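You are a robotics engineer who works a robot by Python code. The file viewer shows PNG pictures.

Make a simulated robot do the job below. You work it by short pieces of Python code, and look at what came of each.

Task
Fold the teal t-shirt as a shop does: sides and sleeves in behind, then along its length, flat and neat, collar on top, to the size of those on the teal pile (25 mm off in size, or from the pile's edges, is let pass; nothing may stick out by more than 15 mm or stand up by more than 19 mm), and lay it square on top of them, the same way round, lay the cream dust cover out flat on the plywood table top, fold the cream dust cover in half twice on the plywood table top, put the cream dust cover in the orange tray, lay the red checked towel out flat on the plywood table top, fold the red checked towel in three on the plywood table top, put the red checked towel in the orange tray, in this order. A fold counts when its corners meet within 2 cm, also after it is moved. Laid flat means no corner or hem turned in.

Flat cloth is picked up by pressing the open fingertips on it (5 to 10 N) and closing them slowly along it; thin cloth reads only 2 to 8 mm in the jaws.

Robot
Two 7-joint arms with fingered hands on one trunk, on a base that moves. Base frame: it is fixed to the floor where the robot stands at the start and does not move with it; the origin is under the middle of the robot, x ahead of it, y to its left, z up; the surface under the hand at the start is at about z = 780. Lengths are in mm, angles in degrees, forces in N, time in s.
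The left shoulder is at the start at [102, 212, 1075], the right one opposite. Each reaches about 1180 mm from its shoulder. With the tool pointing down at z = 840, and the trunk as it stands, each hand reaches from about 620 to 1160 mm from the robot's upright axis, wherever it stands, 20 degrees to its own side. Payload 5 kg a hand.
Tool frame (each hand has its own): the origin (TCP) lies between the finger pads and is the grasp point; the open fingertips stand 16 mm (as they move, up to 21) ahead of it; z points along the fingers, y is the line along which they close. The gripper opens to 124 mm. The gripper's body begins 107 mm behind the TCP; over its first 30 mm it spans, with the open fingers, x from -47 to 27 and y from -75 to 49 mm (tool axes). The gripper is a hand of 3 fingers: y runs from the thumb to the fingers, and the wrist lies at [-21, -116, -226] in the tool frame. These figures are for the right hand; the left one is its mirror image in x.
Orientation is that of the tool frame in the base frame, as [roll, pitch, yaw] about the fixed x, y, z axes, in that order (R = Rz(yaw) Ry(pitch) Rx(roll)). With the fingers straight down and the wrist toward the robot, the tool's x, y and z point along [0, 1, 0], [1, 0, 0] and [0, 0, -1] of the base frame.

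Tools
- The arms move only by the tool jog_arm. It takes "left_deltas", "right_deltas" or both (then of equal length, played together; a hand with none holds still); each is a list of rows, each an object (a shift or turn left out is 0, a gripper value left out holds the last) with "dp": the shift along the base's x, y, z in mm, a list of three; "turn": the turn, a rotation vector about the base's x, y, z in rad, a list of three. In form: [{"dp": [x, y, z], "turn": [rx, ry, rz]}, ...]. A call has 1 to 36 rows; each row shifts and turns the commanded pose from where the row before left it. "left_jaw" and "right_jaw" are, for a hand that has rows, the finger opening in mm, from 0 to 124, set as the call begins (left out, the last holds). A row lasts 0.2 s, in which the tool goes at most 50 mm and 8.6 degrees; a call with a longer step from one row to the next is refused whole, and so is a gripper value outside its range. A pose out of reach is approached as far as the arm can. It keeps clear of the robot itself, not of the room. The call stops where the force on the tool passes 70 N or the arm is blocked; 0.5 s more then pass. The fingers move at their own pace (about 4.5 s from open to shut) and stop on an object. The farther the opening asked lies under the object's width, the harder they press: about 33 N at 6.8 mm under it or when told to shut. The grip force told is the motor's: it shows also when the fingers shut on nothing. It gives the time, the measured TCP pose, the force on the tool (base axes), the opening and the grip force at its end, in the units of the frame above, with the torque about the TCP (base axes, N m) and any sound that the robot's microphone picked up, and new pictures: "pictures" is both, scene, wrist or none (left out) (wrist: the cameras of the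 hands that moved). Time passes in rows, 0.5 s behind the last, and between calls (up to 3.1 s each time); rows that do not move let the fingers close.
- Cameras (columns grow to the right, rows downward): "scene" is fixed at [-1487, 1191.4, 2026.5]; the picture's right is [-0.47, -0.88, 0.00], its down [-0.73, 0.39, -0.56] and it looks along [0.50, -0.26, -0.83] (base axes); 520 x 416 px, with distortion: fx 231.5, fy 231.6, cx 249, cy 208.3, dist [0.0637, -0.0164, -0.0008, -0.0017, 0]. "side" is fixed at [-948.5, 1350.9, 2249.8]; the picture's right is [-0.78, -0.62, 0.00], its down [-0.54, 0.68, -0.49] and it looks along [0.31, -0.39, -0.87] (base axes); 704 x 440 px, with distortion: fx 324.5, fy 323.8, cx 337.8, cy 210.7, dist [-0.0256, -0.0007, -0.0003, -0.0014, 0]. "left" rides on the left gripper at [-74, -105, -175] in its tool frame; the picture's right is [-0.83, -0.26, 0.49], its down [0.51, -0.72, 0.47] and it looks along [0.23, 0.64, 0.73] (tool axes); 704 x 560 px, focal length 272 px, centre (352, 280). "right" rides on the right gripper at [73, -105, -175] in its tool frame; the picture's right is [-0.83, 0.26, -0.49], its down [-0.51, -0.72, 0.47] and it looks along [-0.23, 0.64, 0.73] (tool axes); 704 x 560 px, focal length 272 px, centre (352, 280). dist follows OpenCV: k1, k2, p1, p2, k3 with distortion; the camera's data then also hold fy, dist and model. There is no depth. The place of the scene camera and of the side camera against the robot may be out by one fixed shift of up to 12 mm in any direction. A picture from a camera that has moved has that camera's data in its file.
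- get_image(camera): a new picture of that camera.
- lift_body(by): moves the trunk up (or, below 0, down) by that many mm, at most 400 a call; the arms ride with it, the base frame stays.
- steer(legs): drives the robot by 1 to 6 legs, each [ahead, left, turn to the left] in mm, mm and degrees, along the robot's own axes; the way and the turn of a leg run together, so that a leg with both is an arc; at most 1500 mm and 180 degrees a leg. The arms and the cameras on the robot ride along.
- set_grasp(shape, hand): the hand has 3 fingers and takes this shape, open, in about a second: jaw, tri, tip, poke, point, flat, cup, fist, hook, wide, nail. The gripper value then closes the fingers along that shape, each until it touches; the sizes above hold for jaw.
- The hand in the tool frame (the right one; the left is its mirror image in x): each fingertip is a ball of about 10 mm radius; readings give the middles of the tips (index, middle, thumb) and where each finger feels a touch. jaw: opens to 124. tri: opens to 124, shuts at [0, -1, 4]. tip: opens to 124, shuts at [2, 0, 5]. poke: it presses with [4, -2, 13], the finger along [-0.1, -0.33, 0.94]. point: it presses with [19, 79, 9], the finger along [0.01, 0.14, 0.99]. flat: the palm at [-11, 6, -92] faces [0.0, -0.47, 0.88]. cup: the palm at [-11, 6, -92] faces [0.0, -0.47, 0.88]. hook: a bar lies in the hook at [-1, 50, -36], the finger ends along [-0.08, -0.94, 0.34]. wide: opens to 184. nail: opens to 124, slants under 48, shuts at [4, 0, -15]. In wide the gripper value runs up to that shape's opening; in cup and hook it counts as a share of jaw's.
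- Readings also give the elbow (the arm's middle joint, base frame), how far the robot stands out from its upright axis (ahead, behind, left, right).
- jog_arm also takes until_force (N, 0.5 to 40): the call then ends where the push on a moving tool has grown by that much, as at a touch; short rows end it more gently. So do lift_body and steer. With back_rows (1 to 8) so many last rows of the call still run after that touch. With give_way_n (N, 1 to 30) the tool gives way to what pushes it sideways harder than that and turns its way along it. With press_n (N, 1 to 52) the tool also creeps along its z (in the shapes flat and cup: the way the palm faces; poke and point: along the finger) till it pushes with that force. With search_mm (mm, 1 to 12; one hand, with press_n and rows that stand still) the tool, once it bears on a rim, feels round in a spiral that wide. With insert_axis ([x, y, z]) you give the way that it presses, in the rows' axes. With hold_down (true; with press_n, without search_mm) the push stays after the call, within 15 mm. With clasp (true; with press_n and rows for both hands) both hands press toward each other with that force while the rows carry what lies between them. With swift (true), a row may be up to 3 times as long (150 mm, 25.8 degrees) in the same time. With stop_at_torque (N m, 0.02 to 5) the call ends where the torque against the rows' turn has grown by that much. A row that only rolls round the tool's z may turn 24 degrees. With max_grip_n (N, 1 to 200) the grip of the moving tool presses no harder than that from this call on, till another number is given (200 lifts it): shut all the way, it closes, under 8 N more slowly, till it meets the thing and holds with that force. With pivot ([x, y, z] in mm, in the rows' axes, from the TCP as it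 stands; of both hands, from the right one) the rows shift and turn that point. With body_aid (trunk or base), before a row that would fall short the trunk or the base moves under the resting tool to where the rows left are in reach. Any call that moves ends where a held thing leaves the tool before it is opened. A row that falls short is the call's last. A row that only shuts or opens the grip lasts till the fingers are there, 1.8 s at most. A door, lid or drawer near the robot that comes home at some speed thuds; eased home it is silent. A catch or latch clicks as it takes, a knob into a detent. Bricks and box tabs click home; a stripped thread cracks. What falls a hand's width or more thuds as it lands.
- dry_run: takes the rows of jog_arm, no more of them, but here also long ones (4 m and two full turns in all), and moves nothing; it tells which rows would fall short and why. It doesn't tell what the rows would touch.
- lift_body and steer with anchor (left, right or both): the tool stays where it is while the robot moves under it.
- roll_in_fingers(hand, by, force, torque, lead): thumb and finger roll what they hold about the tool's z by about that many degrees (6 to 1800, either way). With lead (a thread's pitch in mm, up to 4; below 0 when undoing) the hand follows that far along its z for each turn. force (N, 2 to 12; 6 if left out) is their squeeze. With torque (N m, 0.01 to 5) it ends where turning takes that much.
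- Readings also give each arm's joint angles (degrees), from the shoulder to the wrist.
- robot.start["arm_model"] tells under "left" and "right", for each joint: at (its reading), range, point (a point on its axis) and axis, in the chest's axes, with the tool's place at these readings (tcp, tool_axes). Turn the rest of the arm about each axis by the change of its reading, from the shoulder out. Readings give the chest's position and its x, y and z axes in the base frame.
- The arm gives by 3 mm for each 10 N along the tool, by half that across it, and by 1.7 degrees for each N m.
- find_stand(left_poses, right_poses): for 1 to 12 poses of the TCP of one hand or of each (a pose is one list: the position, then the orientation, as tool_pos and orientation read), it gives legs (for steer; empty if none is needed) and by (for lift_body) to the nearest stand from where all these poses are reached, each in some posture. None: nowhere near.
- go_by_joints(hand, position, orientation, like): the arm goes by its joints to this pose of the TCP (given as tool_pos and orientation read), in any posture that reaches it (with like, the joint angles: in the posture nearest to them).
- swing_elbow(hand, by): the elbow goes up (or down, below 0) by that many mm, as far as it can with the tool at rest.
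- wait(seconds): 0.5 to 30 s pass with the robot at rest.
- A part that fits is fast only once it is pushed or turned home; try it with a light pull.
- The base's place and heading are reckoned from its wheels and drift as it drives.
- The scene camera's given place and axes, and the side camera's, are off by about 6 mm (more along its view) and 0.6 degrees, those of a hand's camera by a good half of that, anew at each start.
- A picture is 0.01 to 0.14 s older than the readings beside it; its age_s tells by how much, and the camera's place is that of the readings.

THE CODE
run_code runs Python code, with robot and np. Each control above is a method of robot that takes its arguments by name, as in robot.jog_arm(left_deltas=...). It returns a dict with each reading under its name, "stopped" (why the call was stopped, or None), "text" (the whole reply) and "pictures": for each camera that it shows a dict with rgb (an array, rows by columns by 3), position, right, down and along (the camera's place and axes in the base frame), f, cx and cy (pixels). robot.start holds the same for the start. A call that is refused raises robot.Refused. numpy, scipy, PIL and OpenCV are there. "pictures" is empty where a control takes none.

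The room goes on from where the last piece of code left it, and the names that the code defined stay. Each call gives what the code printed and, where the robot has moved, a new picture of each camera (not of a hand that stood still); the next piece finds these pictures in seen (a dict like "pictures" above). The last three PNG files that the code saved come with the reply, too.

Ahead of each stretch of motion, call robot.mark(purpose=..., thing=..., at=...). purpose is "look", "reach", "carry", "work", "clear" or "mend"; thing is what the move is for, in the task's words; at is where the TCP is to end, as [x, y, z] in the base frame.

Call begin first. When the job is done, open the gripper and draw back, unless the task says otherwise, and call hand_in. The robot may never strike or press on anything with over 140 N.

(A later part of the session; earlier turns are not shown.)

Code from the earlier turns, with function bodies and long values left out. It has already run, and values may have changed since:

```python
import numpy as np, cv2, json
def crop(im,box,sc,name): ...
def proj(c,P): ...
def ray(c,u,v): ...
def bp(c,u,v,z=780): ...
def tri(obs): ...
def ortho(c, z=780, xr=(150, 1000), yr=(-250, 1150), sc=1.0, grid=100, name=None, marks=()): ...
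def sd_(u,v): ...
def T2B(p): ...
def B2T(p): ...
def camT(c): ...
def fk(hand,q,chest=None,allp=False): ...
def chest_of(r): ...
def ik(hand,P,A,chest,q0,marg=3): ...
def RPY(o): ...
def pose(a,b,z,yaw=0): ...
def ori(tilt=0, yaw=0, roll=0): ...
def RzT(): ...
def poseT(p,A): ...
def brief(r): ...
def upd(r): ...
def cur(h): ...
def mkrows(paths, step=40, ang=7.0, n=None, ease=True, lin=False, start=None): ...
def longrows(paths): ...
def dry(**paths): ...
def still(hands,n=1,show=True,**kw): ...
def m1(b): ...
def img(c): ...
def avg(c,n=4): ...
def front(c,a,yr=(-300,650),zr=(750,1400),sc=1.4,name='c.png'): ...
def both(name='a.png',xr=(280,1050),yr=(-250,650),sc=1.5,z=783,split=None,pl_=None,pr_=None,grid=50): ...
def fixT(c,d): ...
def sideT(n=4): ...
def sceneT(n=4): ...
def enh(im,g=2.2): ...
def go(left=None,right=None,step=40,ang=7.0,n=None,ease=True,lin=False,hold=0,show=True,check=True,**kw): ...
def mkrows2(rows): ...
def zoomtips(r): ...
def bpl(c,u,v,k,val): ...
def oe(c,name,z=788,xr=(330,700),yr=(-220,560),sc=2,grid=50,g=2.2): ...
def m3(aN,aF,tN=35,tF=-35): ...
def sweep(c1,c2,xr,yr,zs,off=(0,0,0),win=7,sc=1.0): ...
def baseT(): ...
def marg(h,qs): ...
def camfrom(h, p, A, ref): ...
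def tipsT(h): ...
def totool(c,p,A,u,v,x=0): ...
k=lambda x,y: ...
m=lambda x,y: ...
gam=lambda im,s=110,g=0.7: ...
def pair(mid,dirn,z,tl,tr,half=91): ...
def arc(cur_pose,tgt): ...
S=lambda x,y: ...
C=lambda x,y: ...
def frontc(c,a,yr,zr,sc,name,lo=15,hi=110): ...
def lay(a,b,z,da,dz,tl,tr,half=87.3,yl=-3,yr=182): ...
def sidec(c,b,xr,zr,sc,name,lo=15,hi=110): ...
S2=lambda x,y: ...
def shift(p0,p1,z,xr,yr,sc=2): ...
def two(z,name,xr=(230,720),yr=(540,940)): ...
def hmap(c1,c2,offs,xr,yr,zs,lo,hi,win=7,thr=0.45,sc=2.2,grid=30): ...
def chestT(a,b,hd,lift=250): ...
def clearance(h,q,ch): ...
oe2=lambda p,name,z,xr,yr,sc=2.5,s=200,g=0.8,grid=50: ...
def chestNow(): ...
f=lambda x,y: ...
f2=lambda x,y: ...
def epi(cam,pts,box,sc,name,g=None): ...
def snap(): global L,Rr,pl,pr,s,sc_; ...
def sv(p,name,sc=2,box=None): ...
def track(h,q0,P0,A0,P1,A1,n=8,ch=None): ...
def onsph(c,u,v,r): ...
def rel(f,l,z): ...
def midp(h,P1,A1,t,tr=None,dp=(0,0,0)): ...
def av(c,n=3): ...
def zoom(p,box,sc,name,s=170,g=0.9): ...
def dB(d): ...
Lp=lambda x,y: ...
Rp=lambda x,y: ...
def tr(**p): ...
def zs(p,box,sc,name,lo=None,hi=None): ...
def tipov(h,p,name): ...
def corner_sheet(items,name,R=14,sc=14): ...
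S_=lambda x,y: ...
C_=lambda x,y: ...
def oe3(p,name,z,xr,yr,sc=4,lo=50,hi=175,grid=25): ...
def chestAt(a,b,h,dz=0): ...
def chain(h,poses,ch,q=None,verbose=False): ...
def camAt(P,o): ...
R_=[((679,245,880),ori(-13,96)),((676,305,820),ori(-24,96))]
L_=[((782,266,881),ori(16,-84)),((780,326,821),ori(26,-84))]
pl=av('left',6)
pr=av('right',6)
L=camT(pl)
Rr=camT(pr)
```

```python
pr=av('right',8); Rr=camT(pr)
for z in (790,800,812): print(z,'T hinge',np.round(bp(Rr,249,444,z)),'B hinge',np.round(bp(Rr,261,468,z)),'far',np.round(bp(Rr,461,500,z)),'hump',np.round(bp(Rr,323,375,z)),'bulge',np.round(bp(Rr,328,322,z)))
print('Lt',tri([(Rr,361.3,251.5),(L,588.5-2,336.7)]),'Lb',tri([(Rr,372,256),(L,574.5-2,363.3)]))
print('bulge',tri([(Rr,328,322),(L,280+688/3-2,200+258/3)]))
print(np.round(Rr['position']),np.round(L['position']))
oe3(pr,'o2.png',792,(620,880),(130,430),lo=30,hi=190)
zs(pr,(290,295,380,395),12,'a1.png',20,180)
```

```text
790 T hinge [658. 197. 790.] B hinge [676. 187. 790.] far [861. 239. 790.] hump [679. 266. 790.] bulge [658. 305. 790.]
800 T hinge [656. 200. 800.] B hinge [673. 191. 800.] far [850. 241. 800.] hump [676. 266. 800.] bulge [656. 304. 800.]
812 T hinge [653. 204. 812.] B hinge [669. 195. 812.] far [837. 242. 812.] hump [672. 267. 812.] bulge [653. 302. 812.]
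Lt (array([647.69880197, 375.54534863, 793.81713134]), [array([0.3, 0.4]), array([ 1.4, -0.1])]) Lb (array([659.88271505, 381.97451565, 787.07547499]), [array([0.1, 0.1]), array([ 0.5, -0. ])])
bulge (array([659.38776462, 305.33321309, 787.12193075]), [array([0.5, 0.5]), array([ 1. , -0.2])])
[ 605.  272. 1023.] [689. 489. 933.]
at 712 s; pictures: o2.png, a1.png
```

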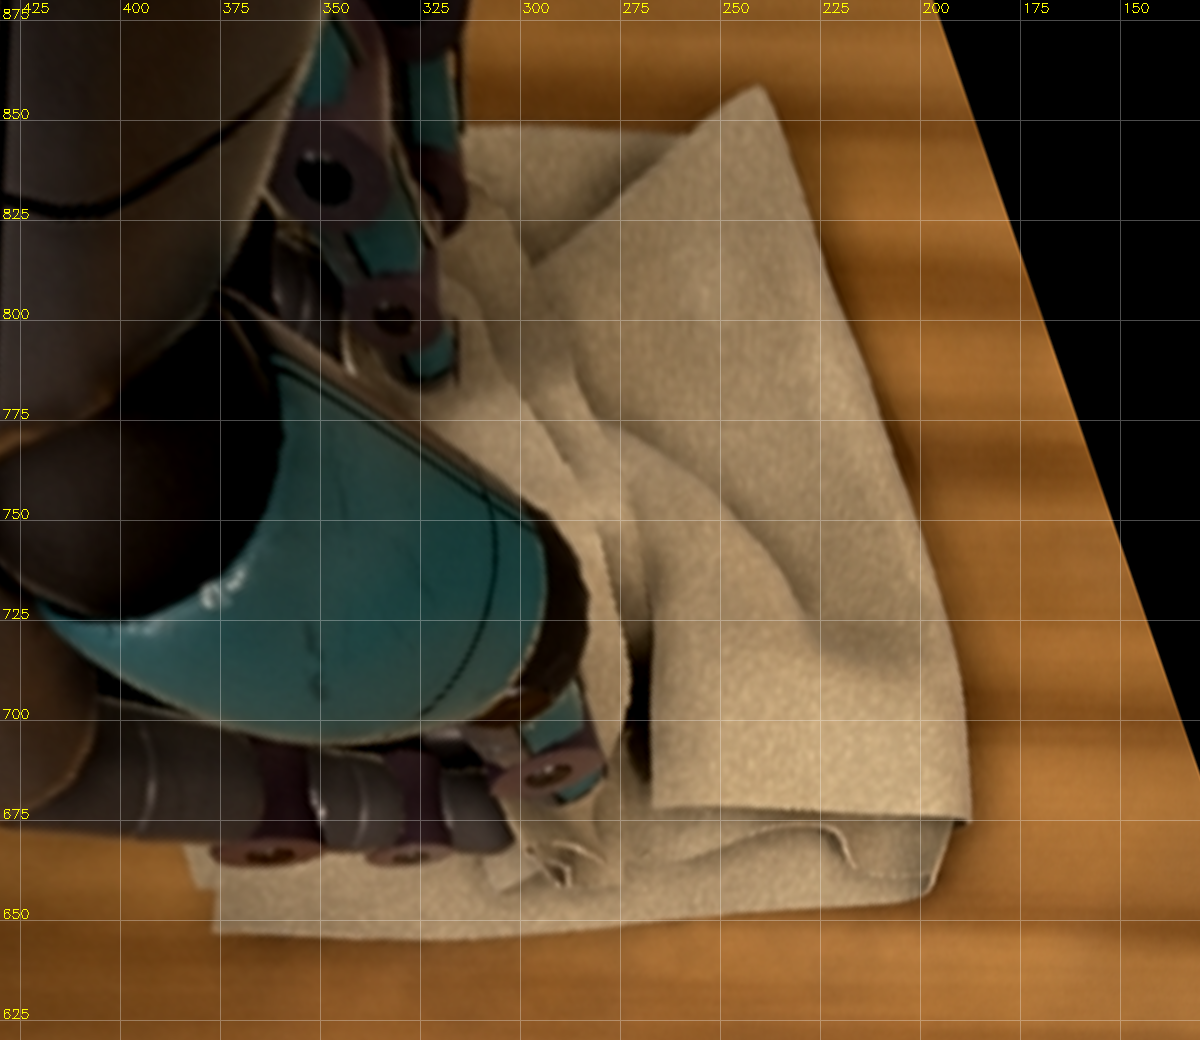

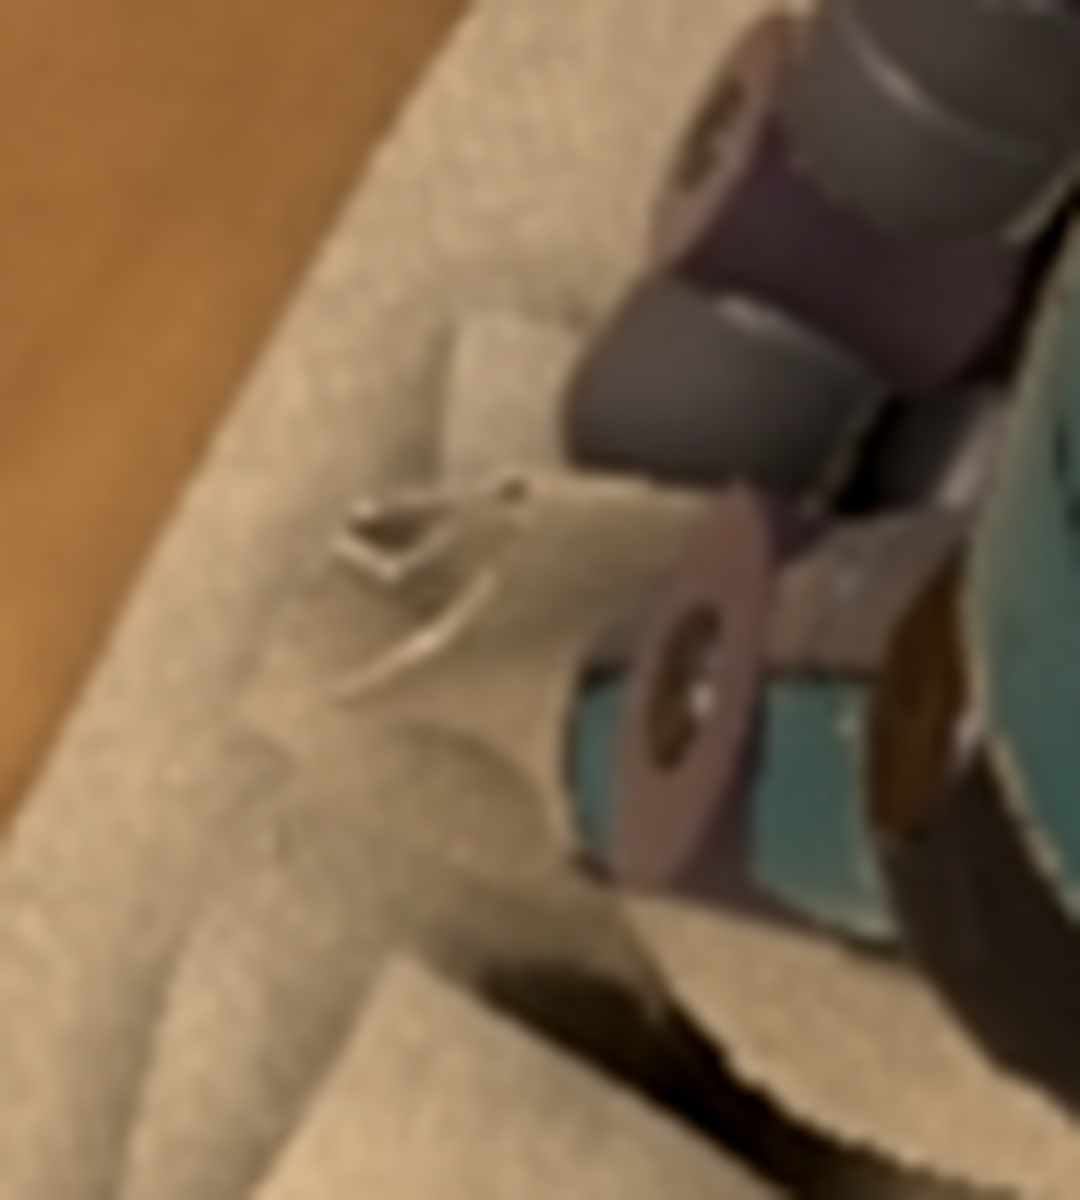

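```python
robot.mark(purpose='mend',thing='cream dust cover',at=[float(x) for x in T2B(np.array([682,135,955.]))])
R_=[((679,235,895),ori(-12,96)),((682,165,950),ori(-2,96)),((684,132,955),ori(3,96))]
L_=[((783,256,897),ori(15,-84)),((787,184,953),ori(4,-84)),((789,150,958),ori(-2,-84))]
go(right=R_,left=L_,step=28)
pl=av('left',6); pr=av('right',6); L=camT(pl); Rr=camT(pr)
zs(pr,(260,210,480,440),5,'a1.png',20,190)
zs(pl,(320,240,680,560),3.5,'a0.png',20,170)
sv(av('scene',8),'s.png',9,(180,45,260,110))
```

```text
stopped: None | t 715.2
left T [789.3 150.4 957.6] ori [-178.1, -0.3, 12.3] F [0.7, 0.8, -0.3] open 0.0 grip 32.8 q [109.5, 33.0, -88.9, 85.7, 105.3, -57.9, -37.8] elb [ 502.  588. 1211.]
right T [684.5 132.3 954.7] ori [176.9, 0.4, -167.7] F [0.6, 0.3, 0.2] open 0.0 grip 32.5 q [106.2, 41.4, -87.1, 100.8, 109.3, -56.8, -45.3] elb [ 463. -355. 1194.]
at 716 s; pictures: scene, right, left, side, a1.png, a0.png, s.png
```

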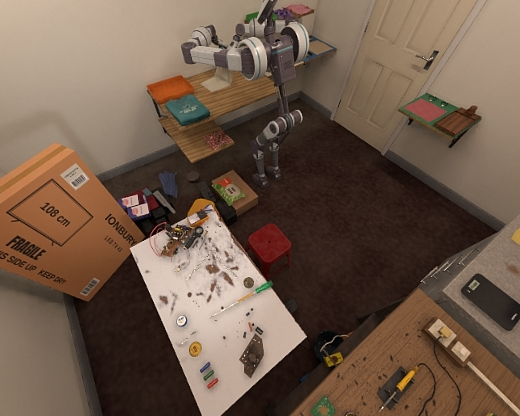

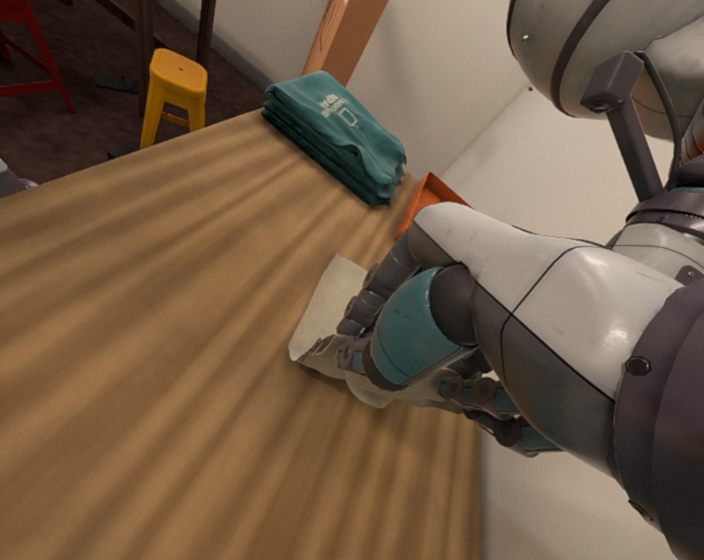

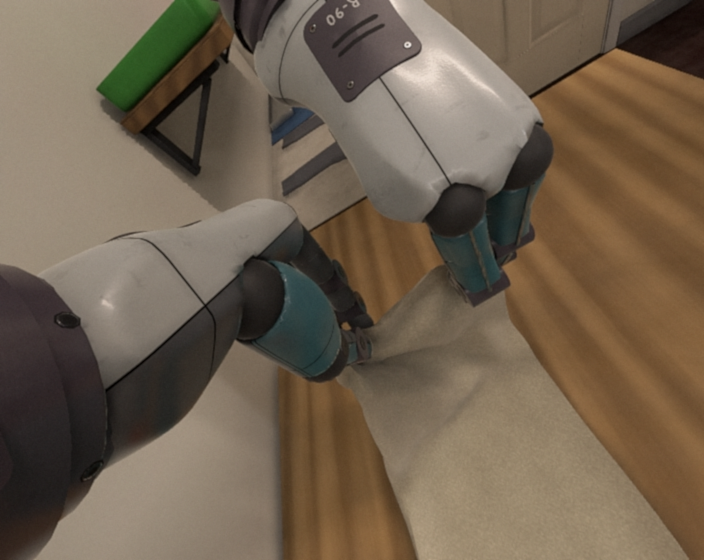

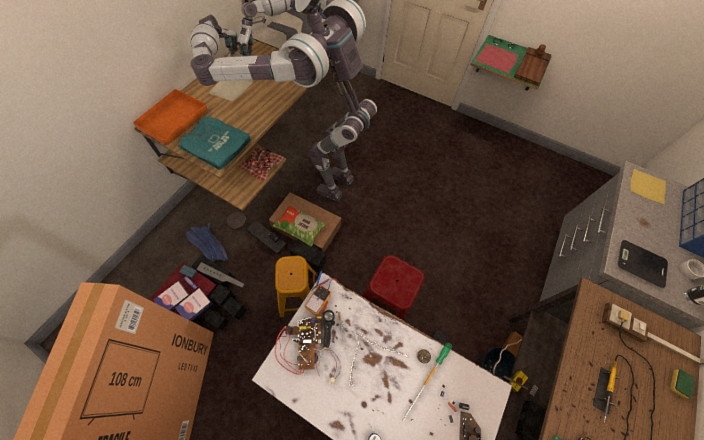

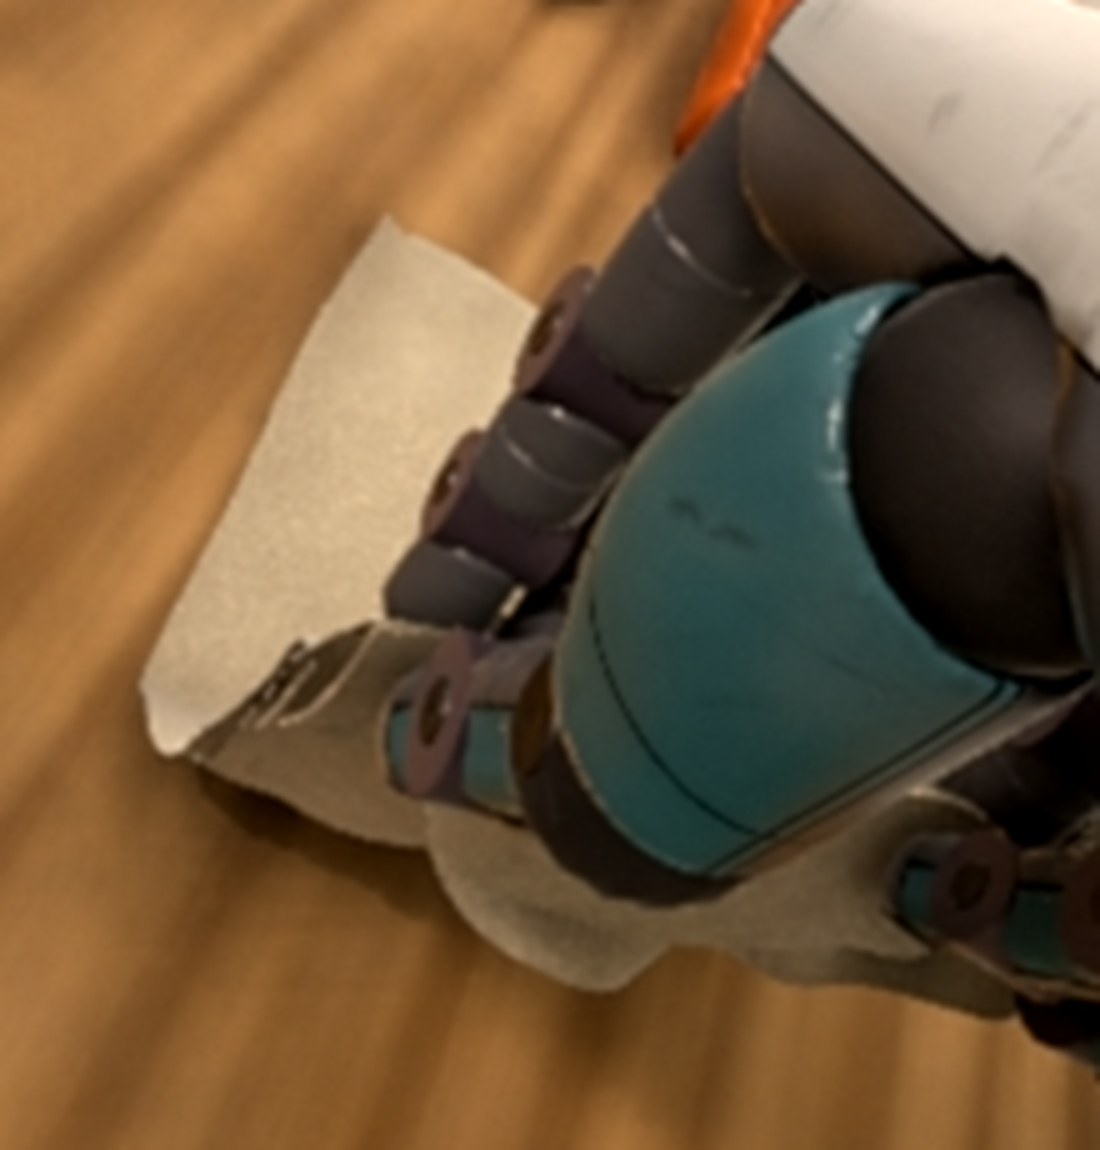

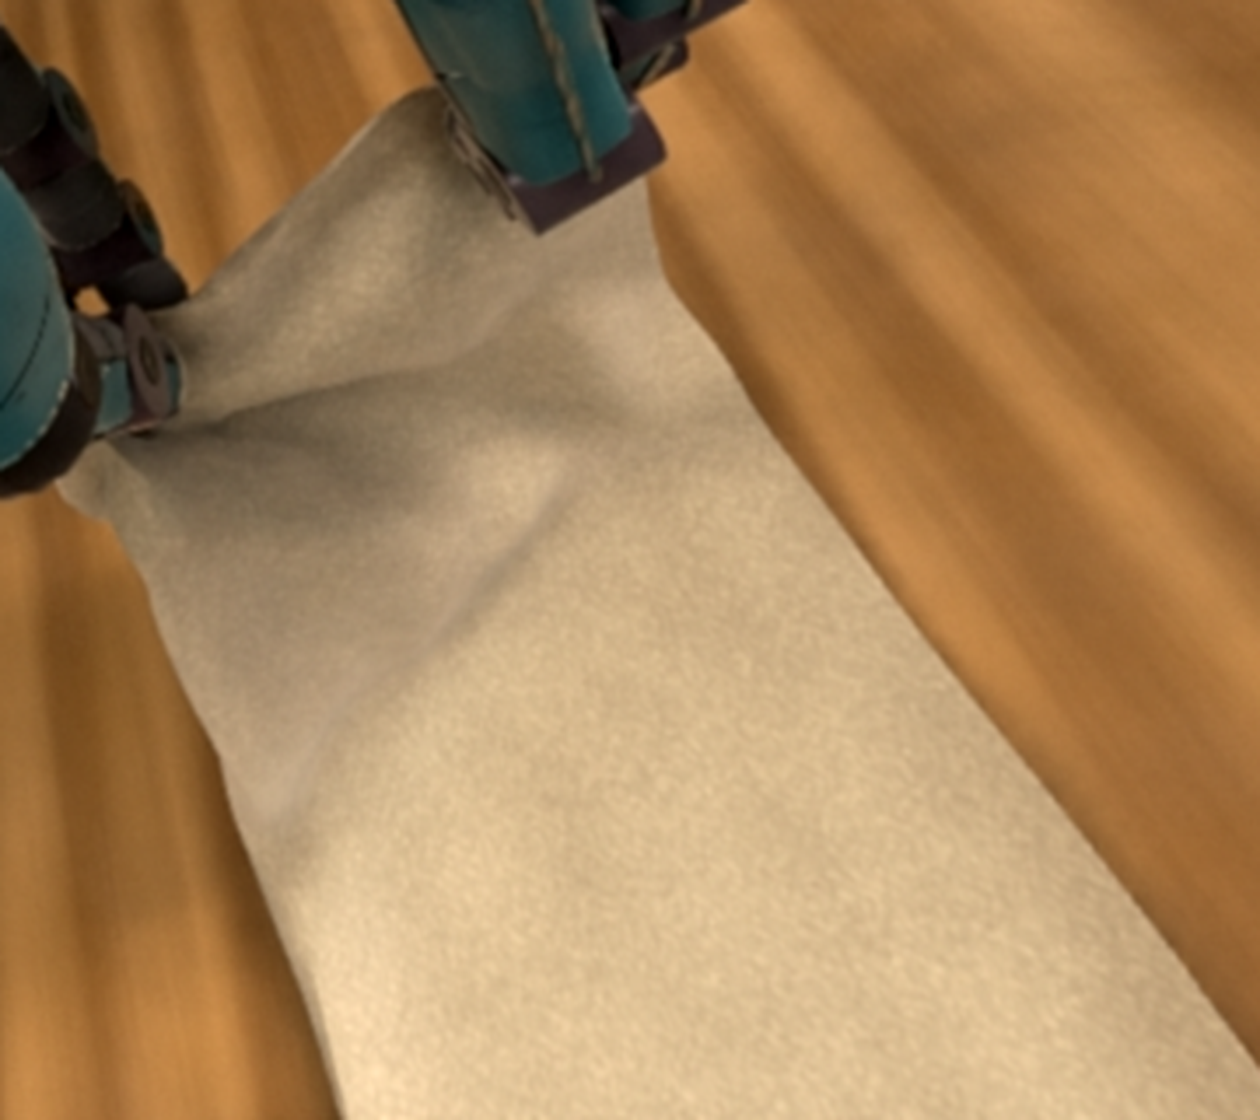

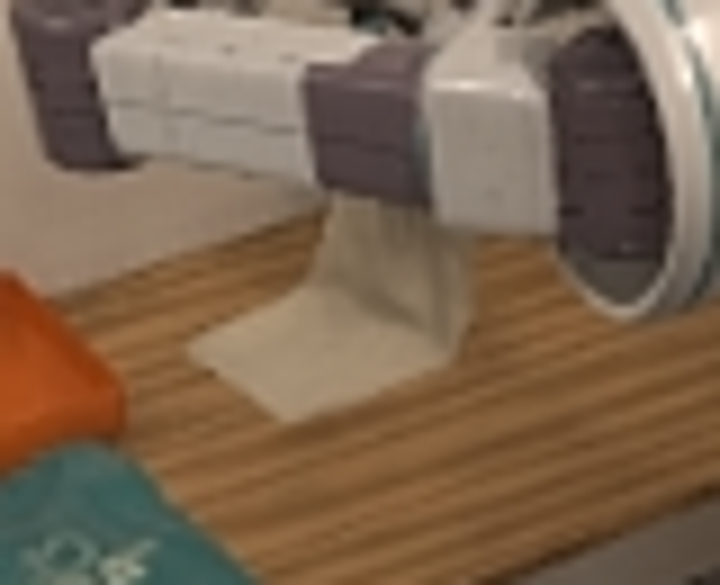

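```python
print('Lt',np.round(bp(Rr,337.3,253,793)))
for (u,v) in[(398,482),(440,430),(480,378),(534,360),(510,322)]:
    print((u,v),np.round(bp(L,u,v,790)),np.round(bp(L,u,v,810)))
print('near bend',tri([(Rr,288.5,348),(L,530,350)]))
print('near bend2',tri([(Rr,294,361),(L,508,320)]))
print(np.round(L['position']))
oe3(pl,'o1.png',790,(620,880),(100,400),lo=20,hi=180)
```

```text
Lt [653. 376. 793.]
(398, 482) [846. 249. 790.] [838. 249. 810.]
(440, 430) [783. 213. 790.] [779. 215. 810.]
(480, 378) [721. 176. 790.] [720. 179. 810.]
(534, 360) [664. 175. 790.] [666. 179. 810.]
(510, 322) [665. 129. 790.] [667. 136. 810.]
near bend (array([663.55653394, 167.97420917, 804.32370667]), [array([0.3, 0.3]), array([ 0.6, -0. ])])
near bend2 (array([671.09638349, 142.29561525, 838.01567537]), [array([-0. , -0.1]), array([-0.1,  0. ])])
[ 704.  242. 1135.]
at 716 s; pictures: o1.png
```

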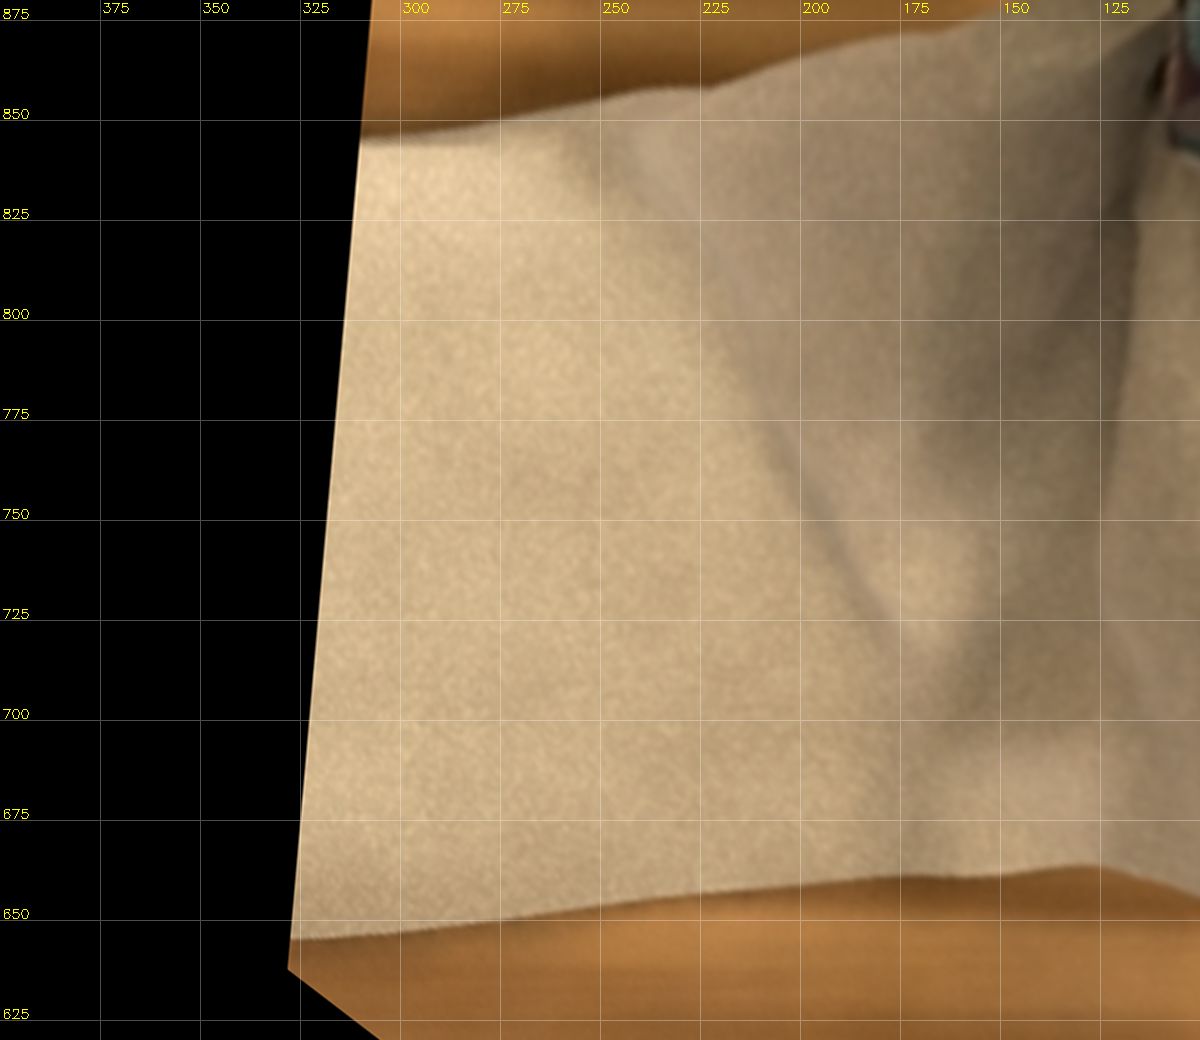

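```python
robot.mark(purpose='work',thing='cream dust cover',at=[float(x) for x in T2B(np.array([676,310,815.]))])
go(right=[((684,128,948),ori(3,96))],left=[((784,152,918),ori(-2,-84))],step=14,show=False)
R_=[((683,178,946),ori(-4,96)),((680,235,918),ori(-11,96)),((678,282,869),ori(-18,96)),((676,308,822),ori(-24,96))]
L_=[((784,200,928),ori(5,-84)),((783,255,902),ori(13,-84)),((782,297,860),ori(20,-84)),((781,322,822),ori(26,-84))]
go(right=R_,left=L_,step=22)
pl=av('left',6); pr=av('right',6); L=camT(pl); Rr=camT(pr)
sv(pr,'r.png',3,(180,200,600,560)); sv(pl,'l.png',3,(280,200,704,560))
oe3(pr,'o2.png',792,(620,880),(130,430),lo=30,hi=190)
```

```text
stopped: None | t 720.0
left T [780.6 321.5 821.7] ori [153.9, 0.4, 12.5] F [0.4, 0.6, 0.3] open 0.0 grip 33.0 q [81.7, 47.3, -70.0, 75.6, 134.6, -56.4, -85.2] elb [ 380.  685. 1071.]
right T [675.5 307.6 821.8] ori [-155.8, 0.0, -167.6] F [0.5, -1.2, -0.6] open 0.0 grip 33.3 q [109.1, 9.1, -103.4, 83.2, 90.0, -63.0, -22.2] elb [ 559. -107. 1193.]
at 720 s; pictures: scene, right, left, side, r.png, l.png, o2.png
```

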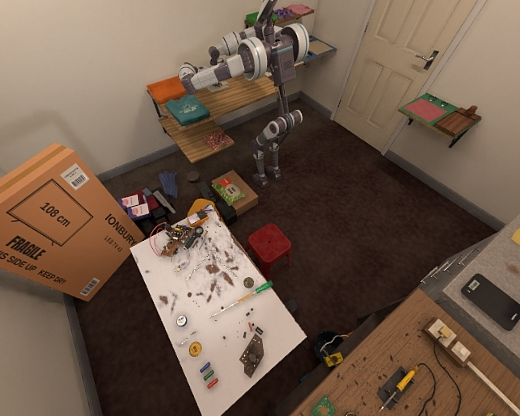

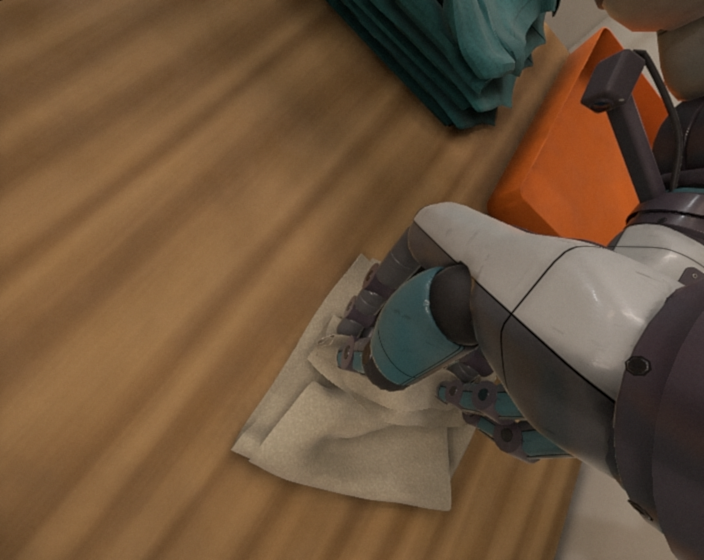

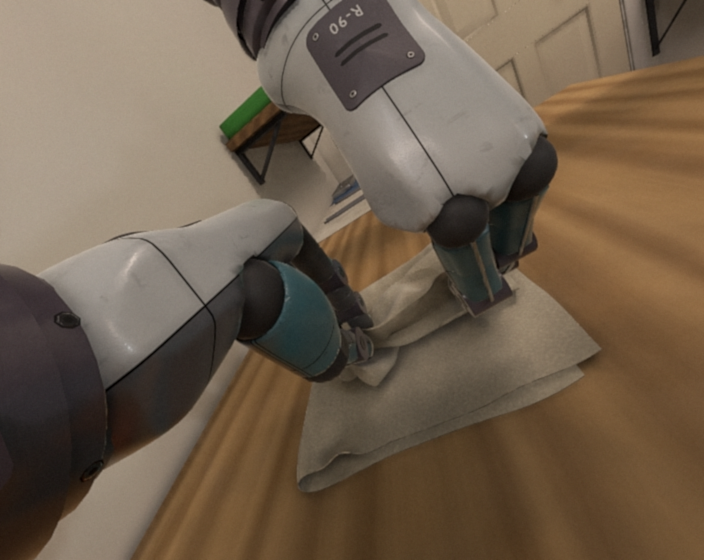

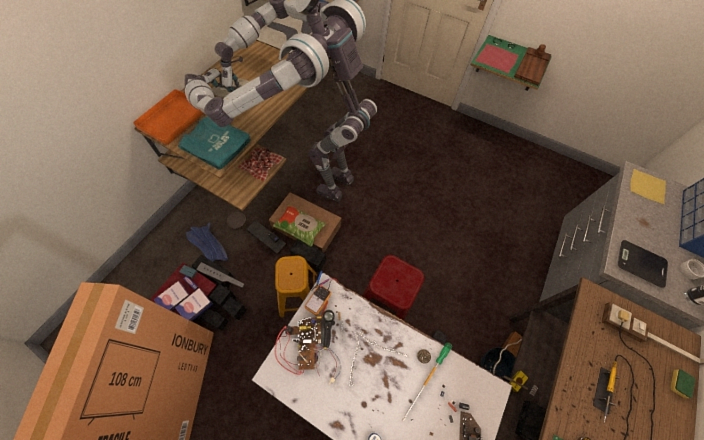

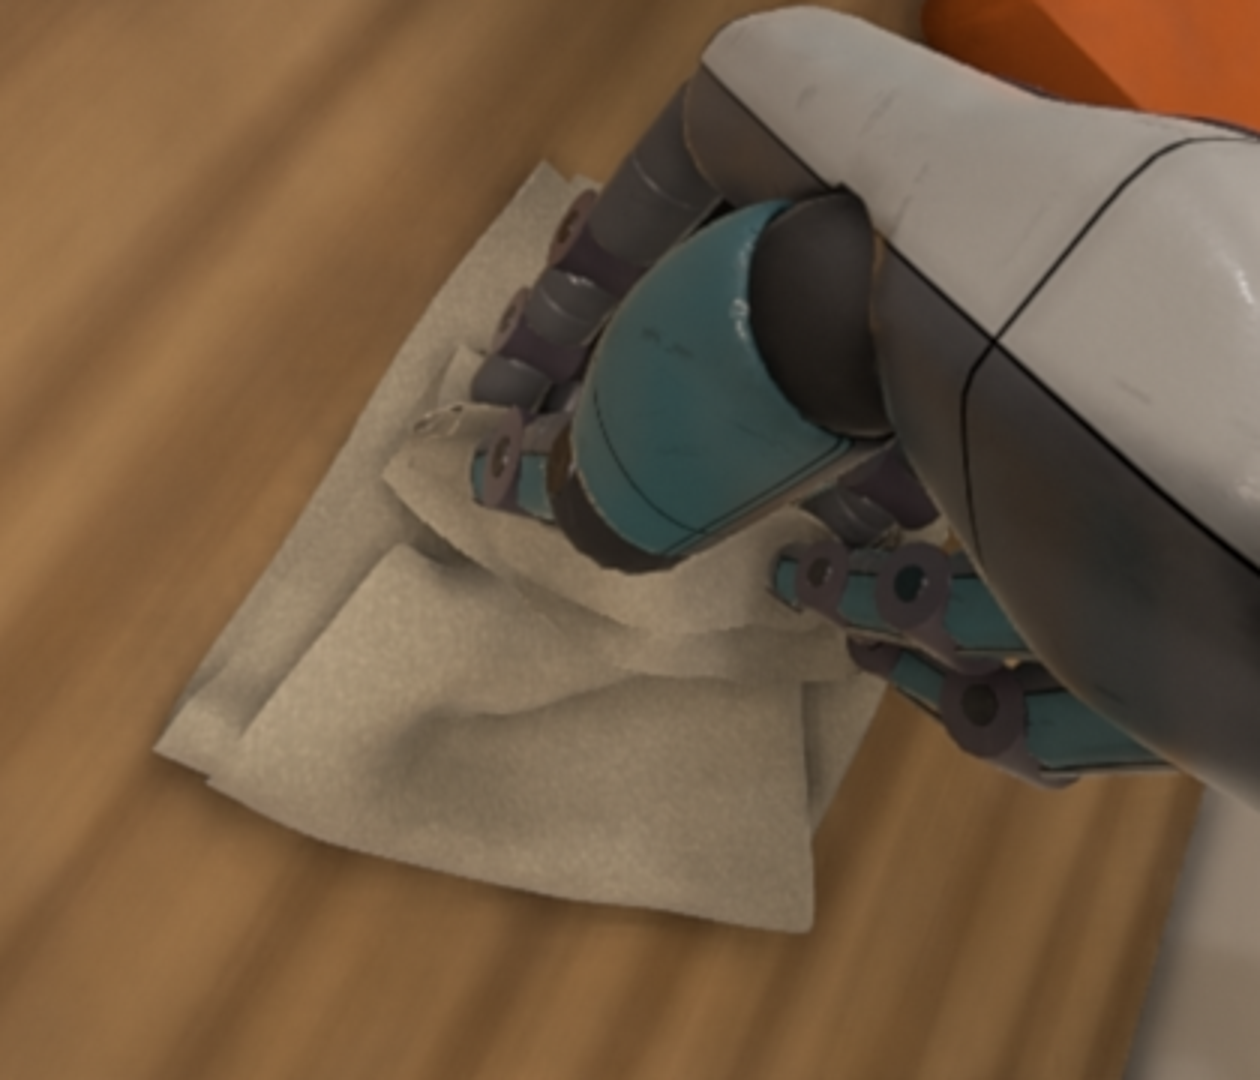

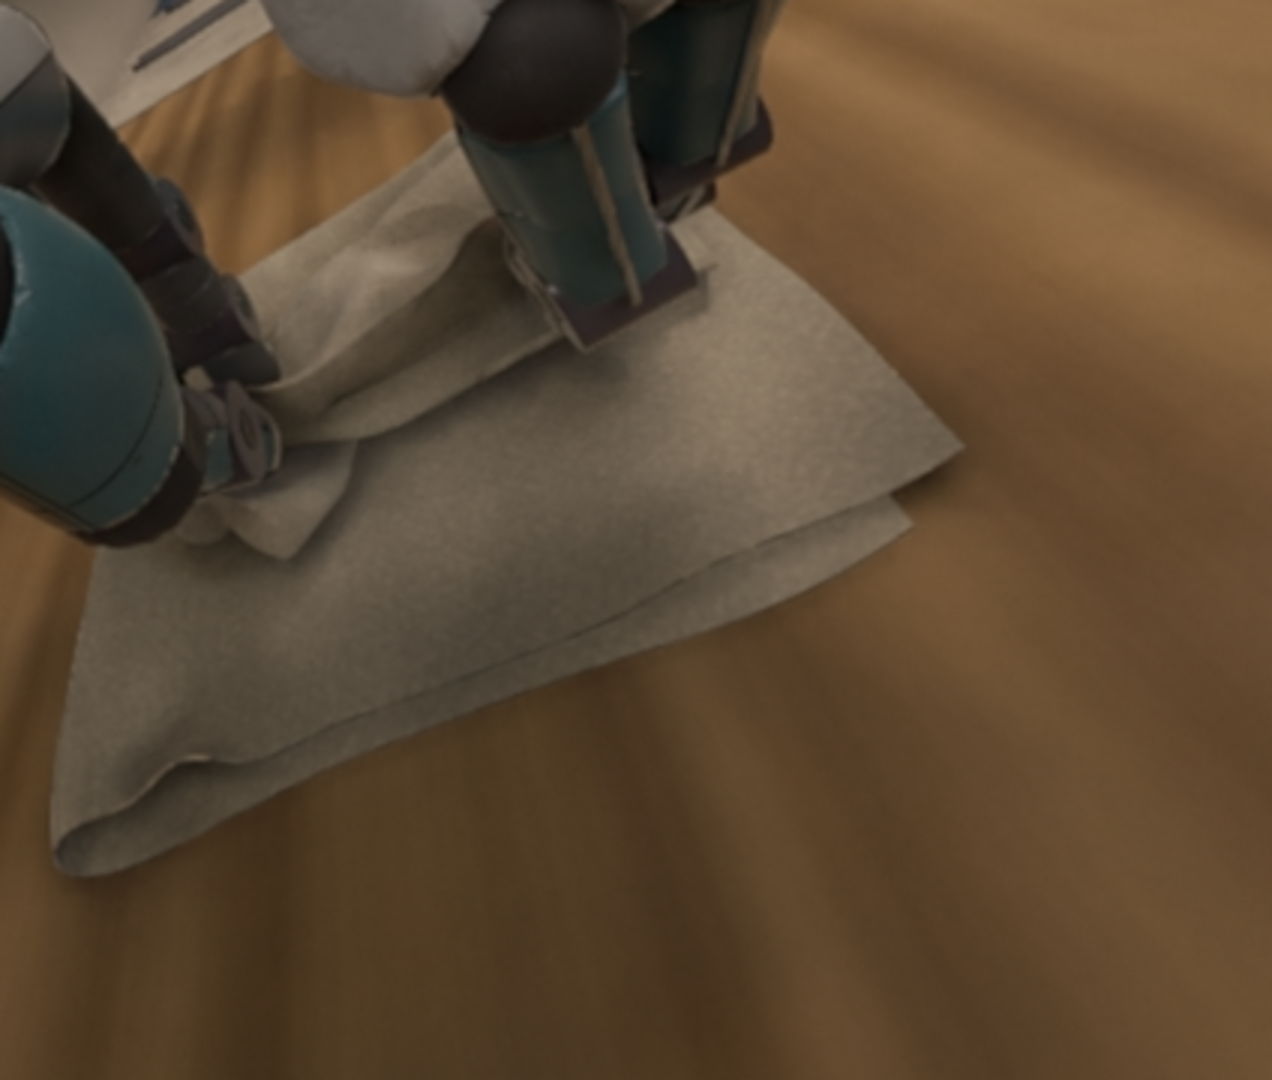

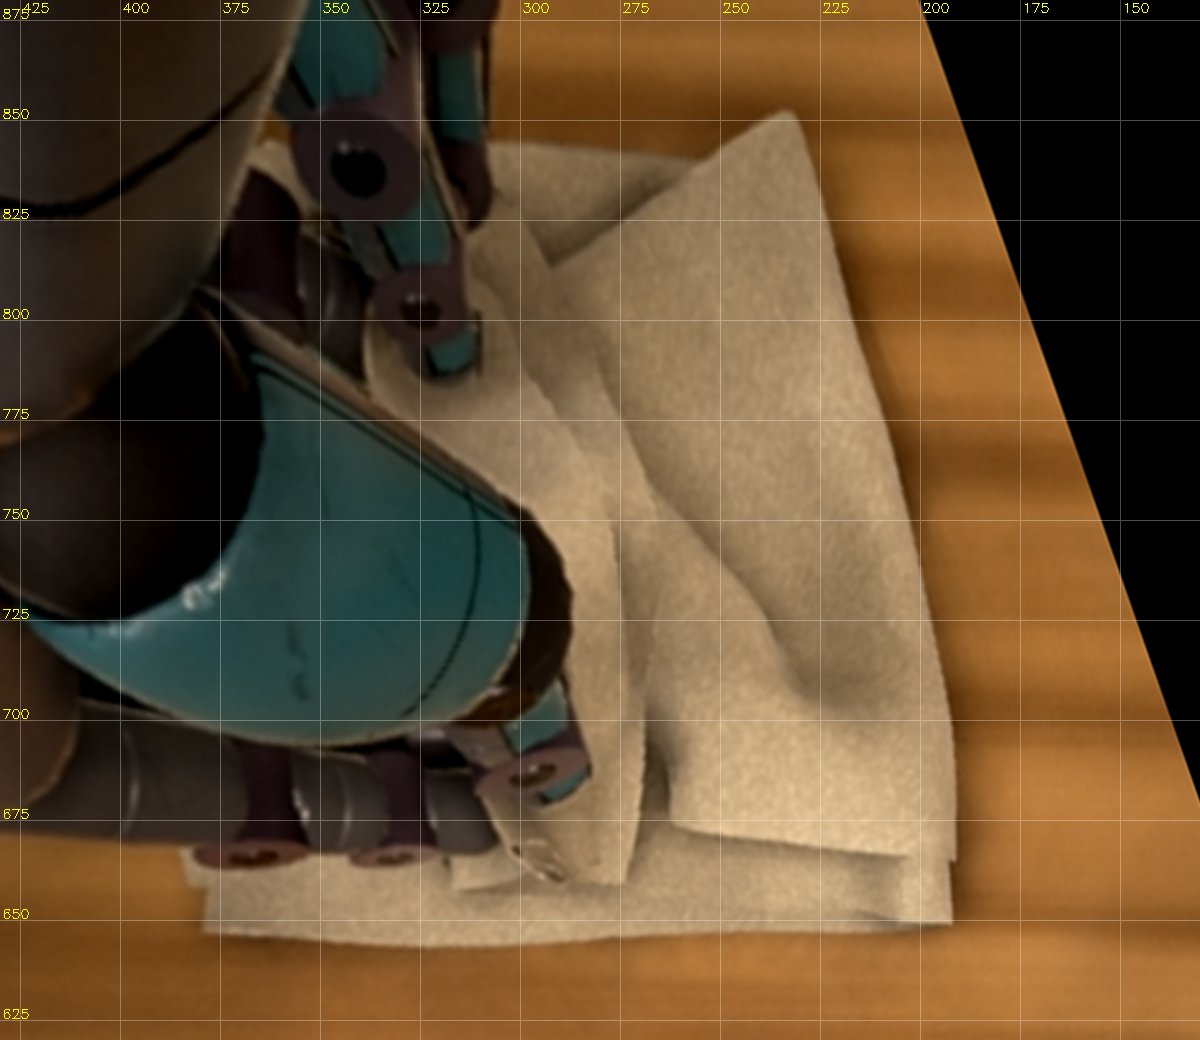

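```python
pl=av('left',4); pr=av('right',4)
sv(pl,'l.png',2,(0,0,704,560)); sv(pr,'r.png',2,(0,0,704,560))
print(cur('left'),cur('right'))
print(tipsT('left'),tipsT('right'))
```

```text
(array([780.59182646, 321.48374836, 821.7       ]), array([[ 0.99412674,  0.10003977,  0.04128045],
       [ 0.10799672, -0.89244328, -0.43804304],
       [-0.00698126,  0.43992845, -0.89800569]])) (array([675.53696608, 307.62819679, 821.8       ]), array([[-0.99433794, -0.0969256 ,  0.04356009],
       [-0.10626407,  0.90695564, -0.40760203],
       [ 0.        , -0.40992303, -0.91212012]]))
[[772.6 310.7 820. ]
 [795.8 319.3 820. ]
 [778.8 329.4 814.5]] [[667.8 308.7 814.8]
 [688.2 309.8 814.5]
 [678.6 292.6 824.2]]
at 720 s; pictures: l.png, r.png
```

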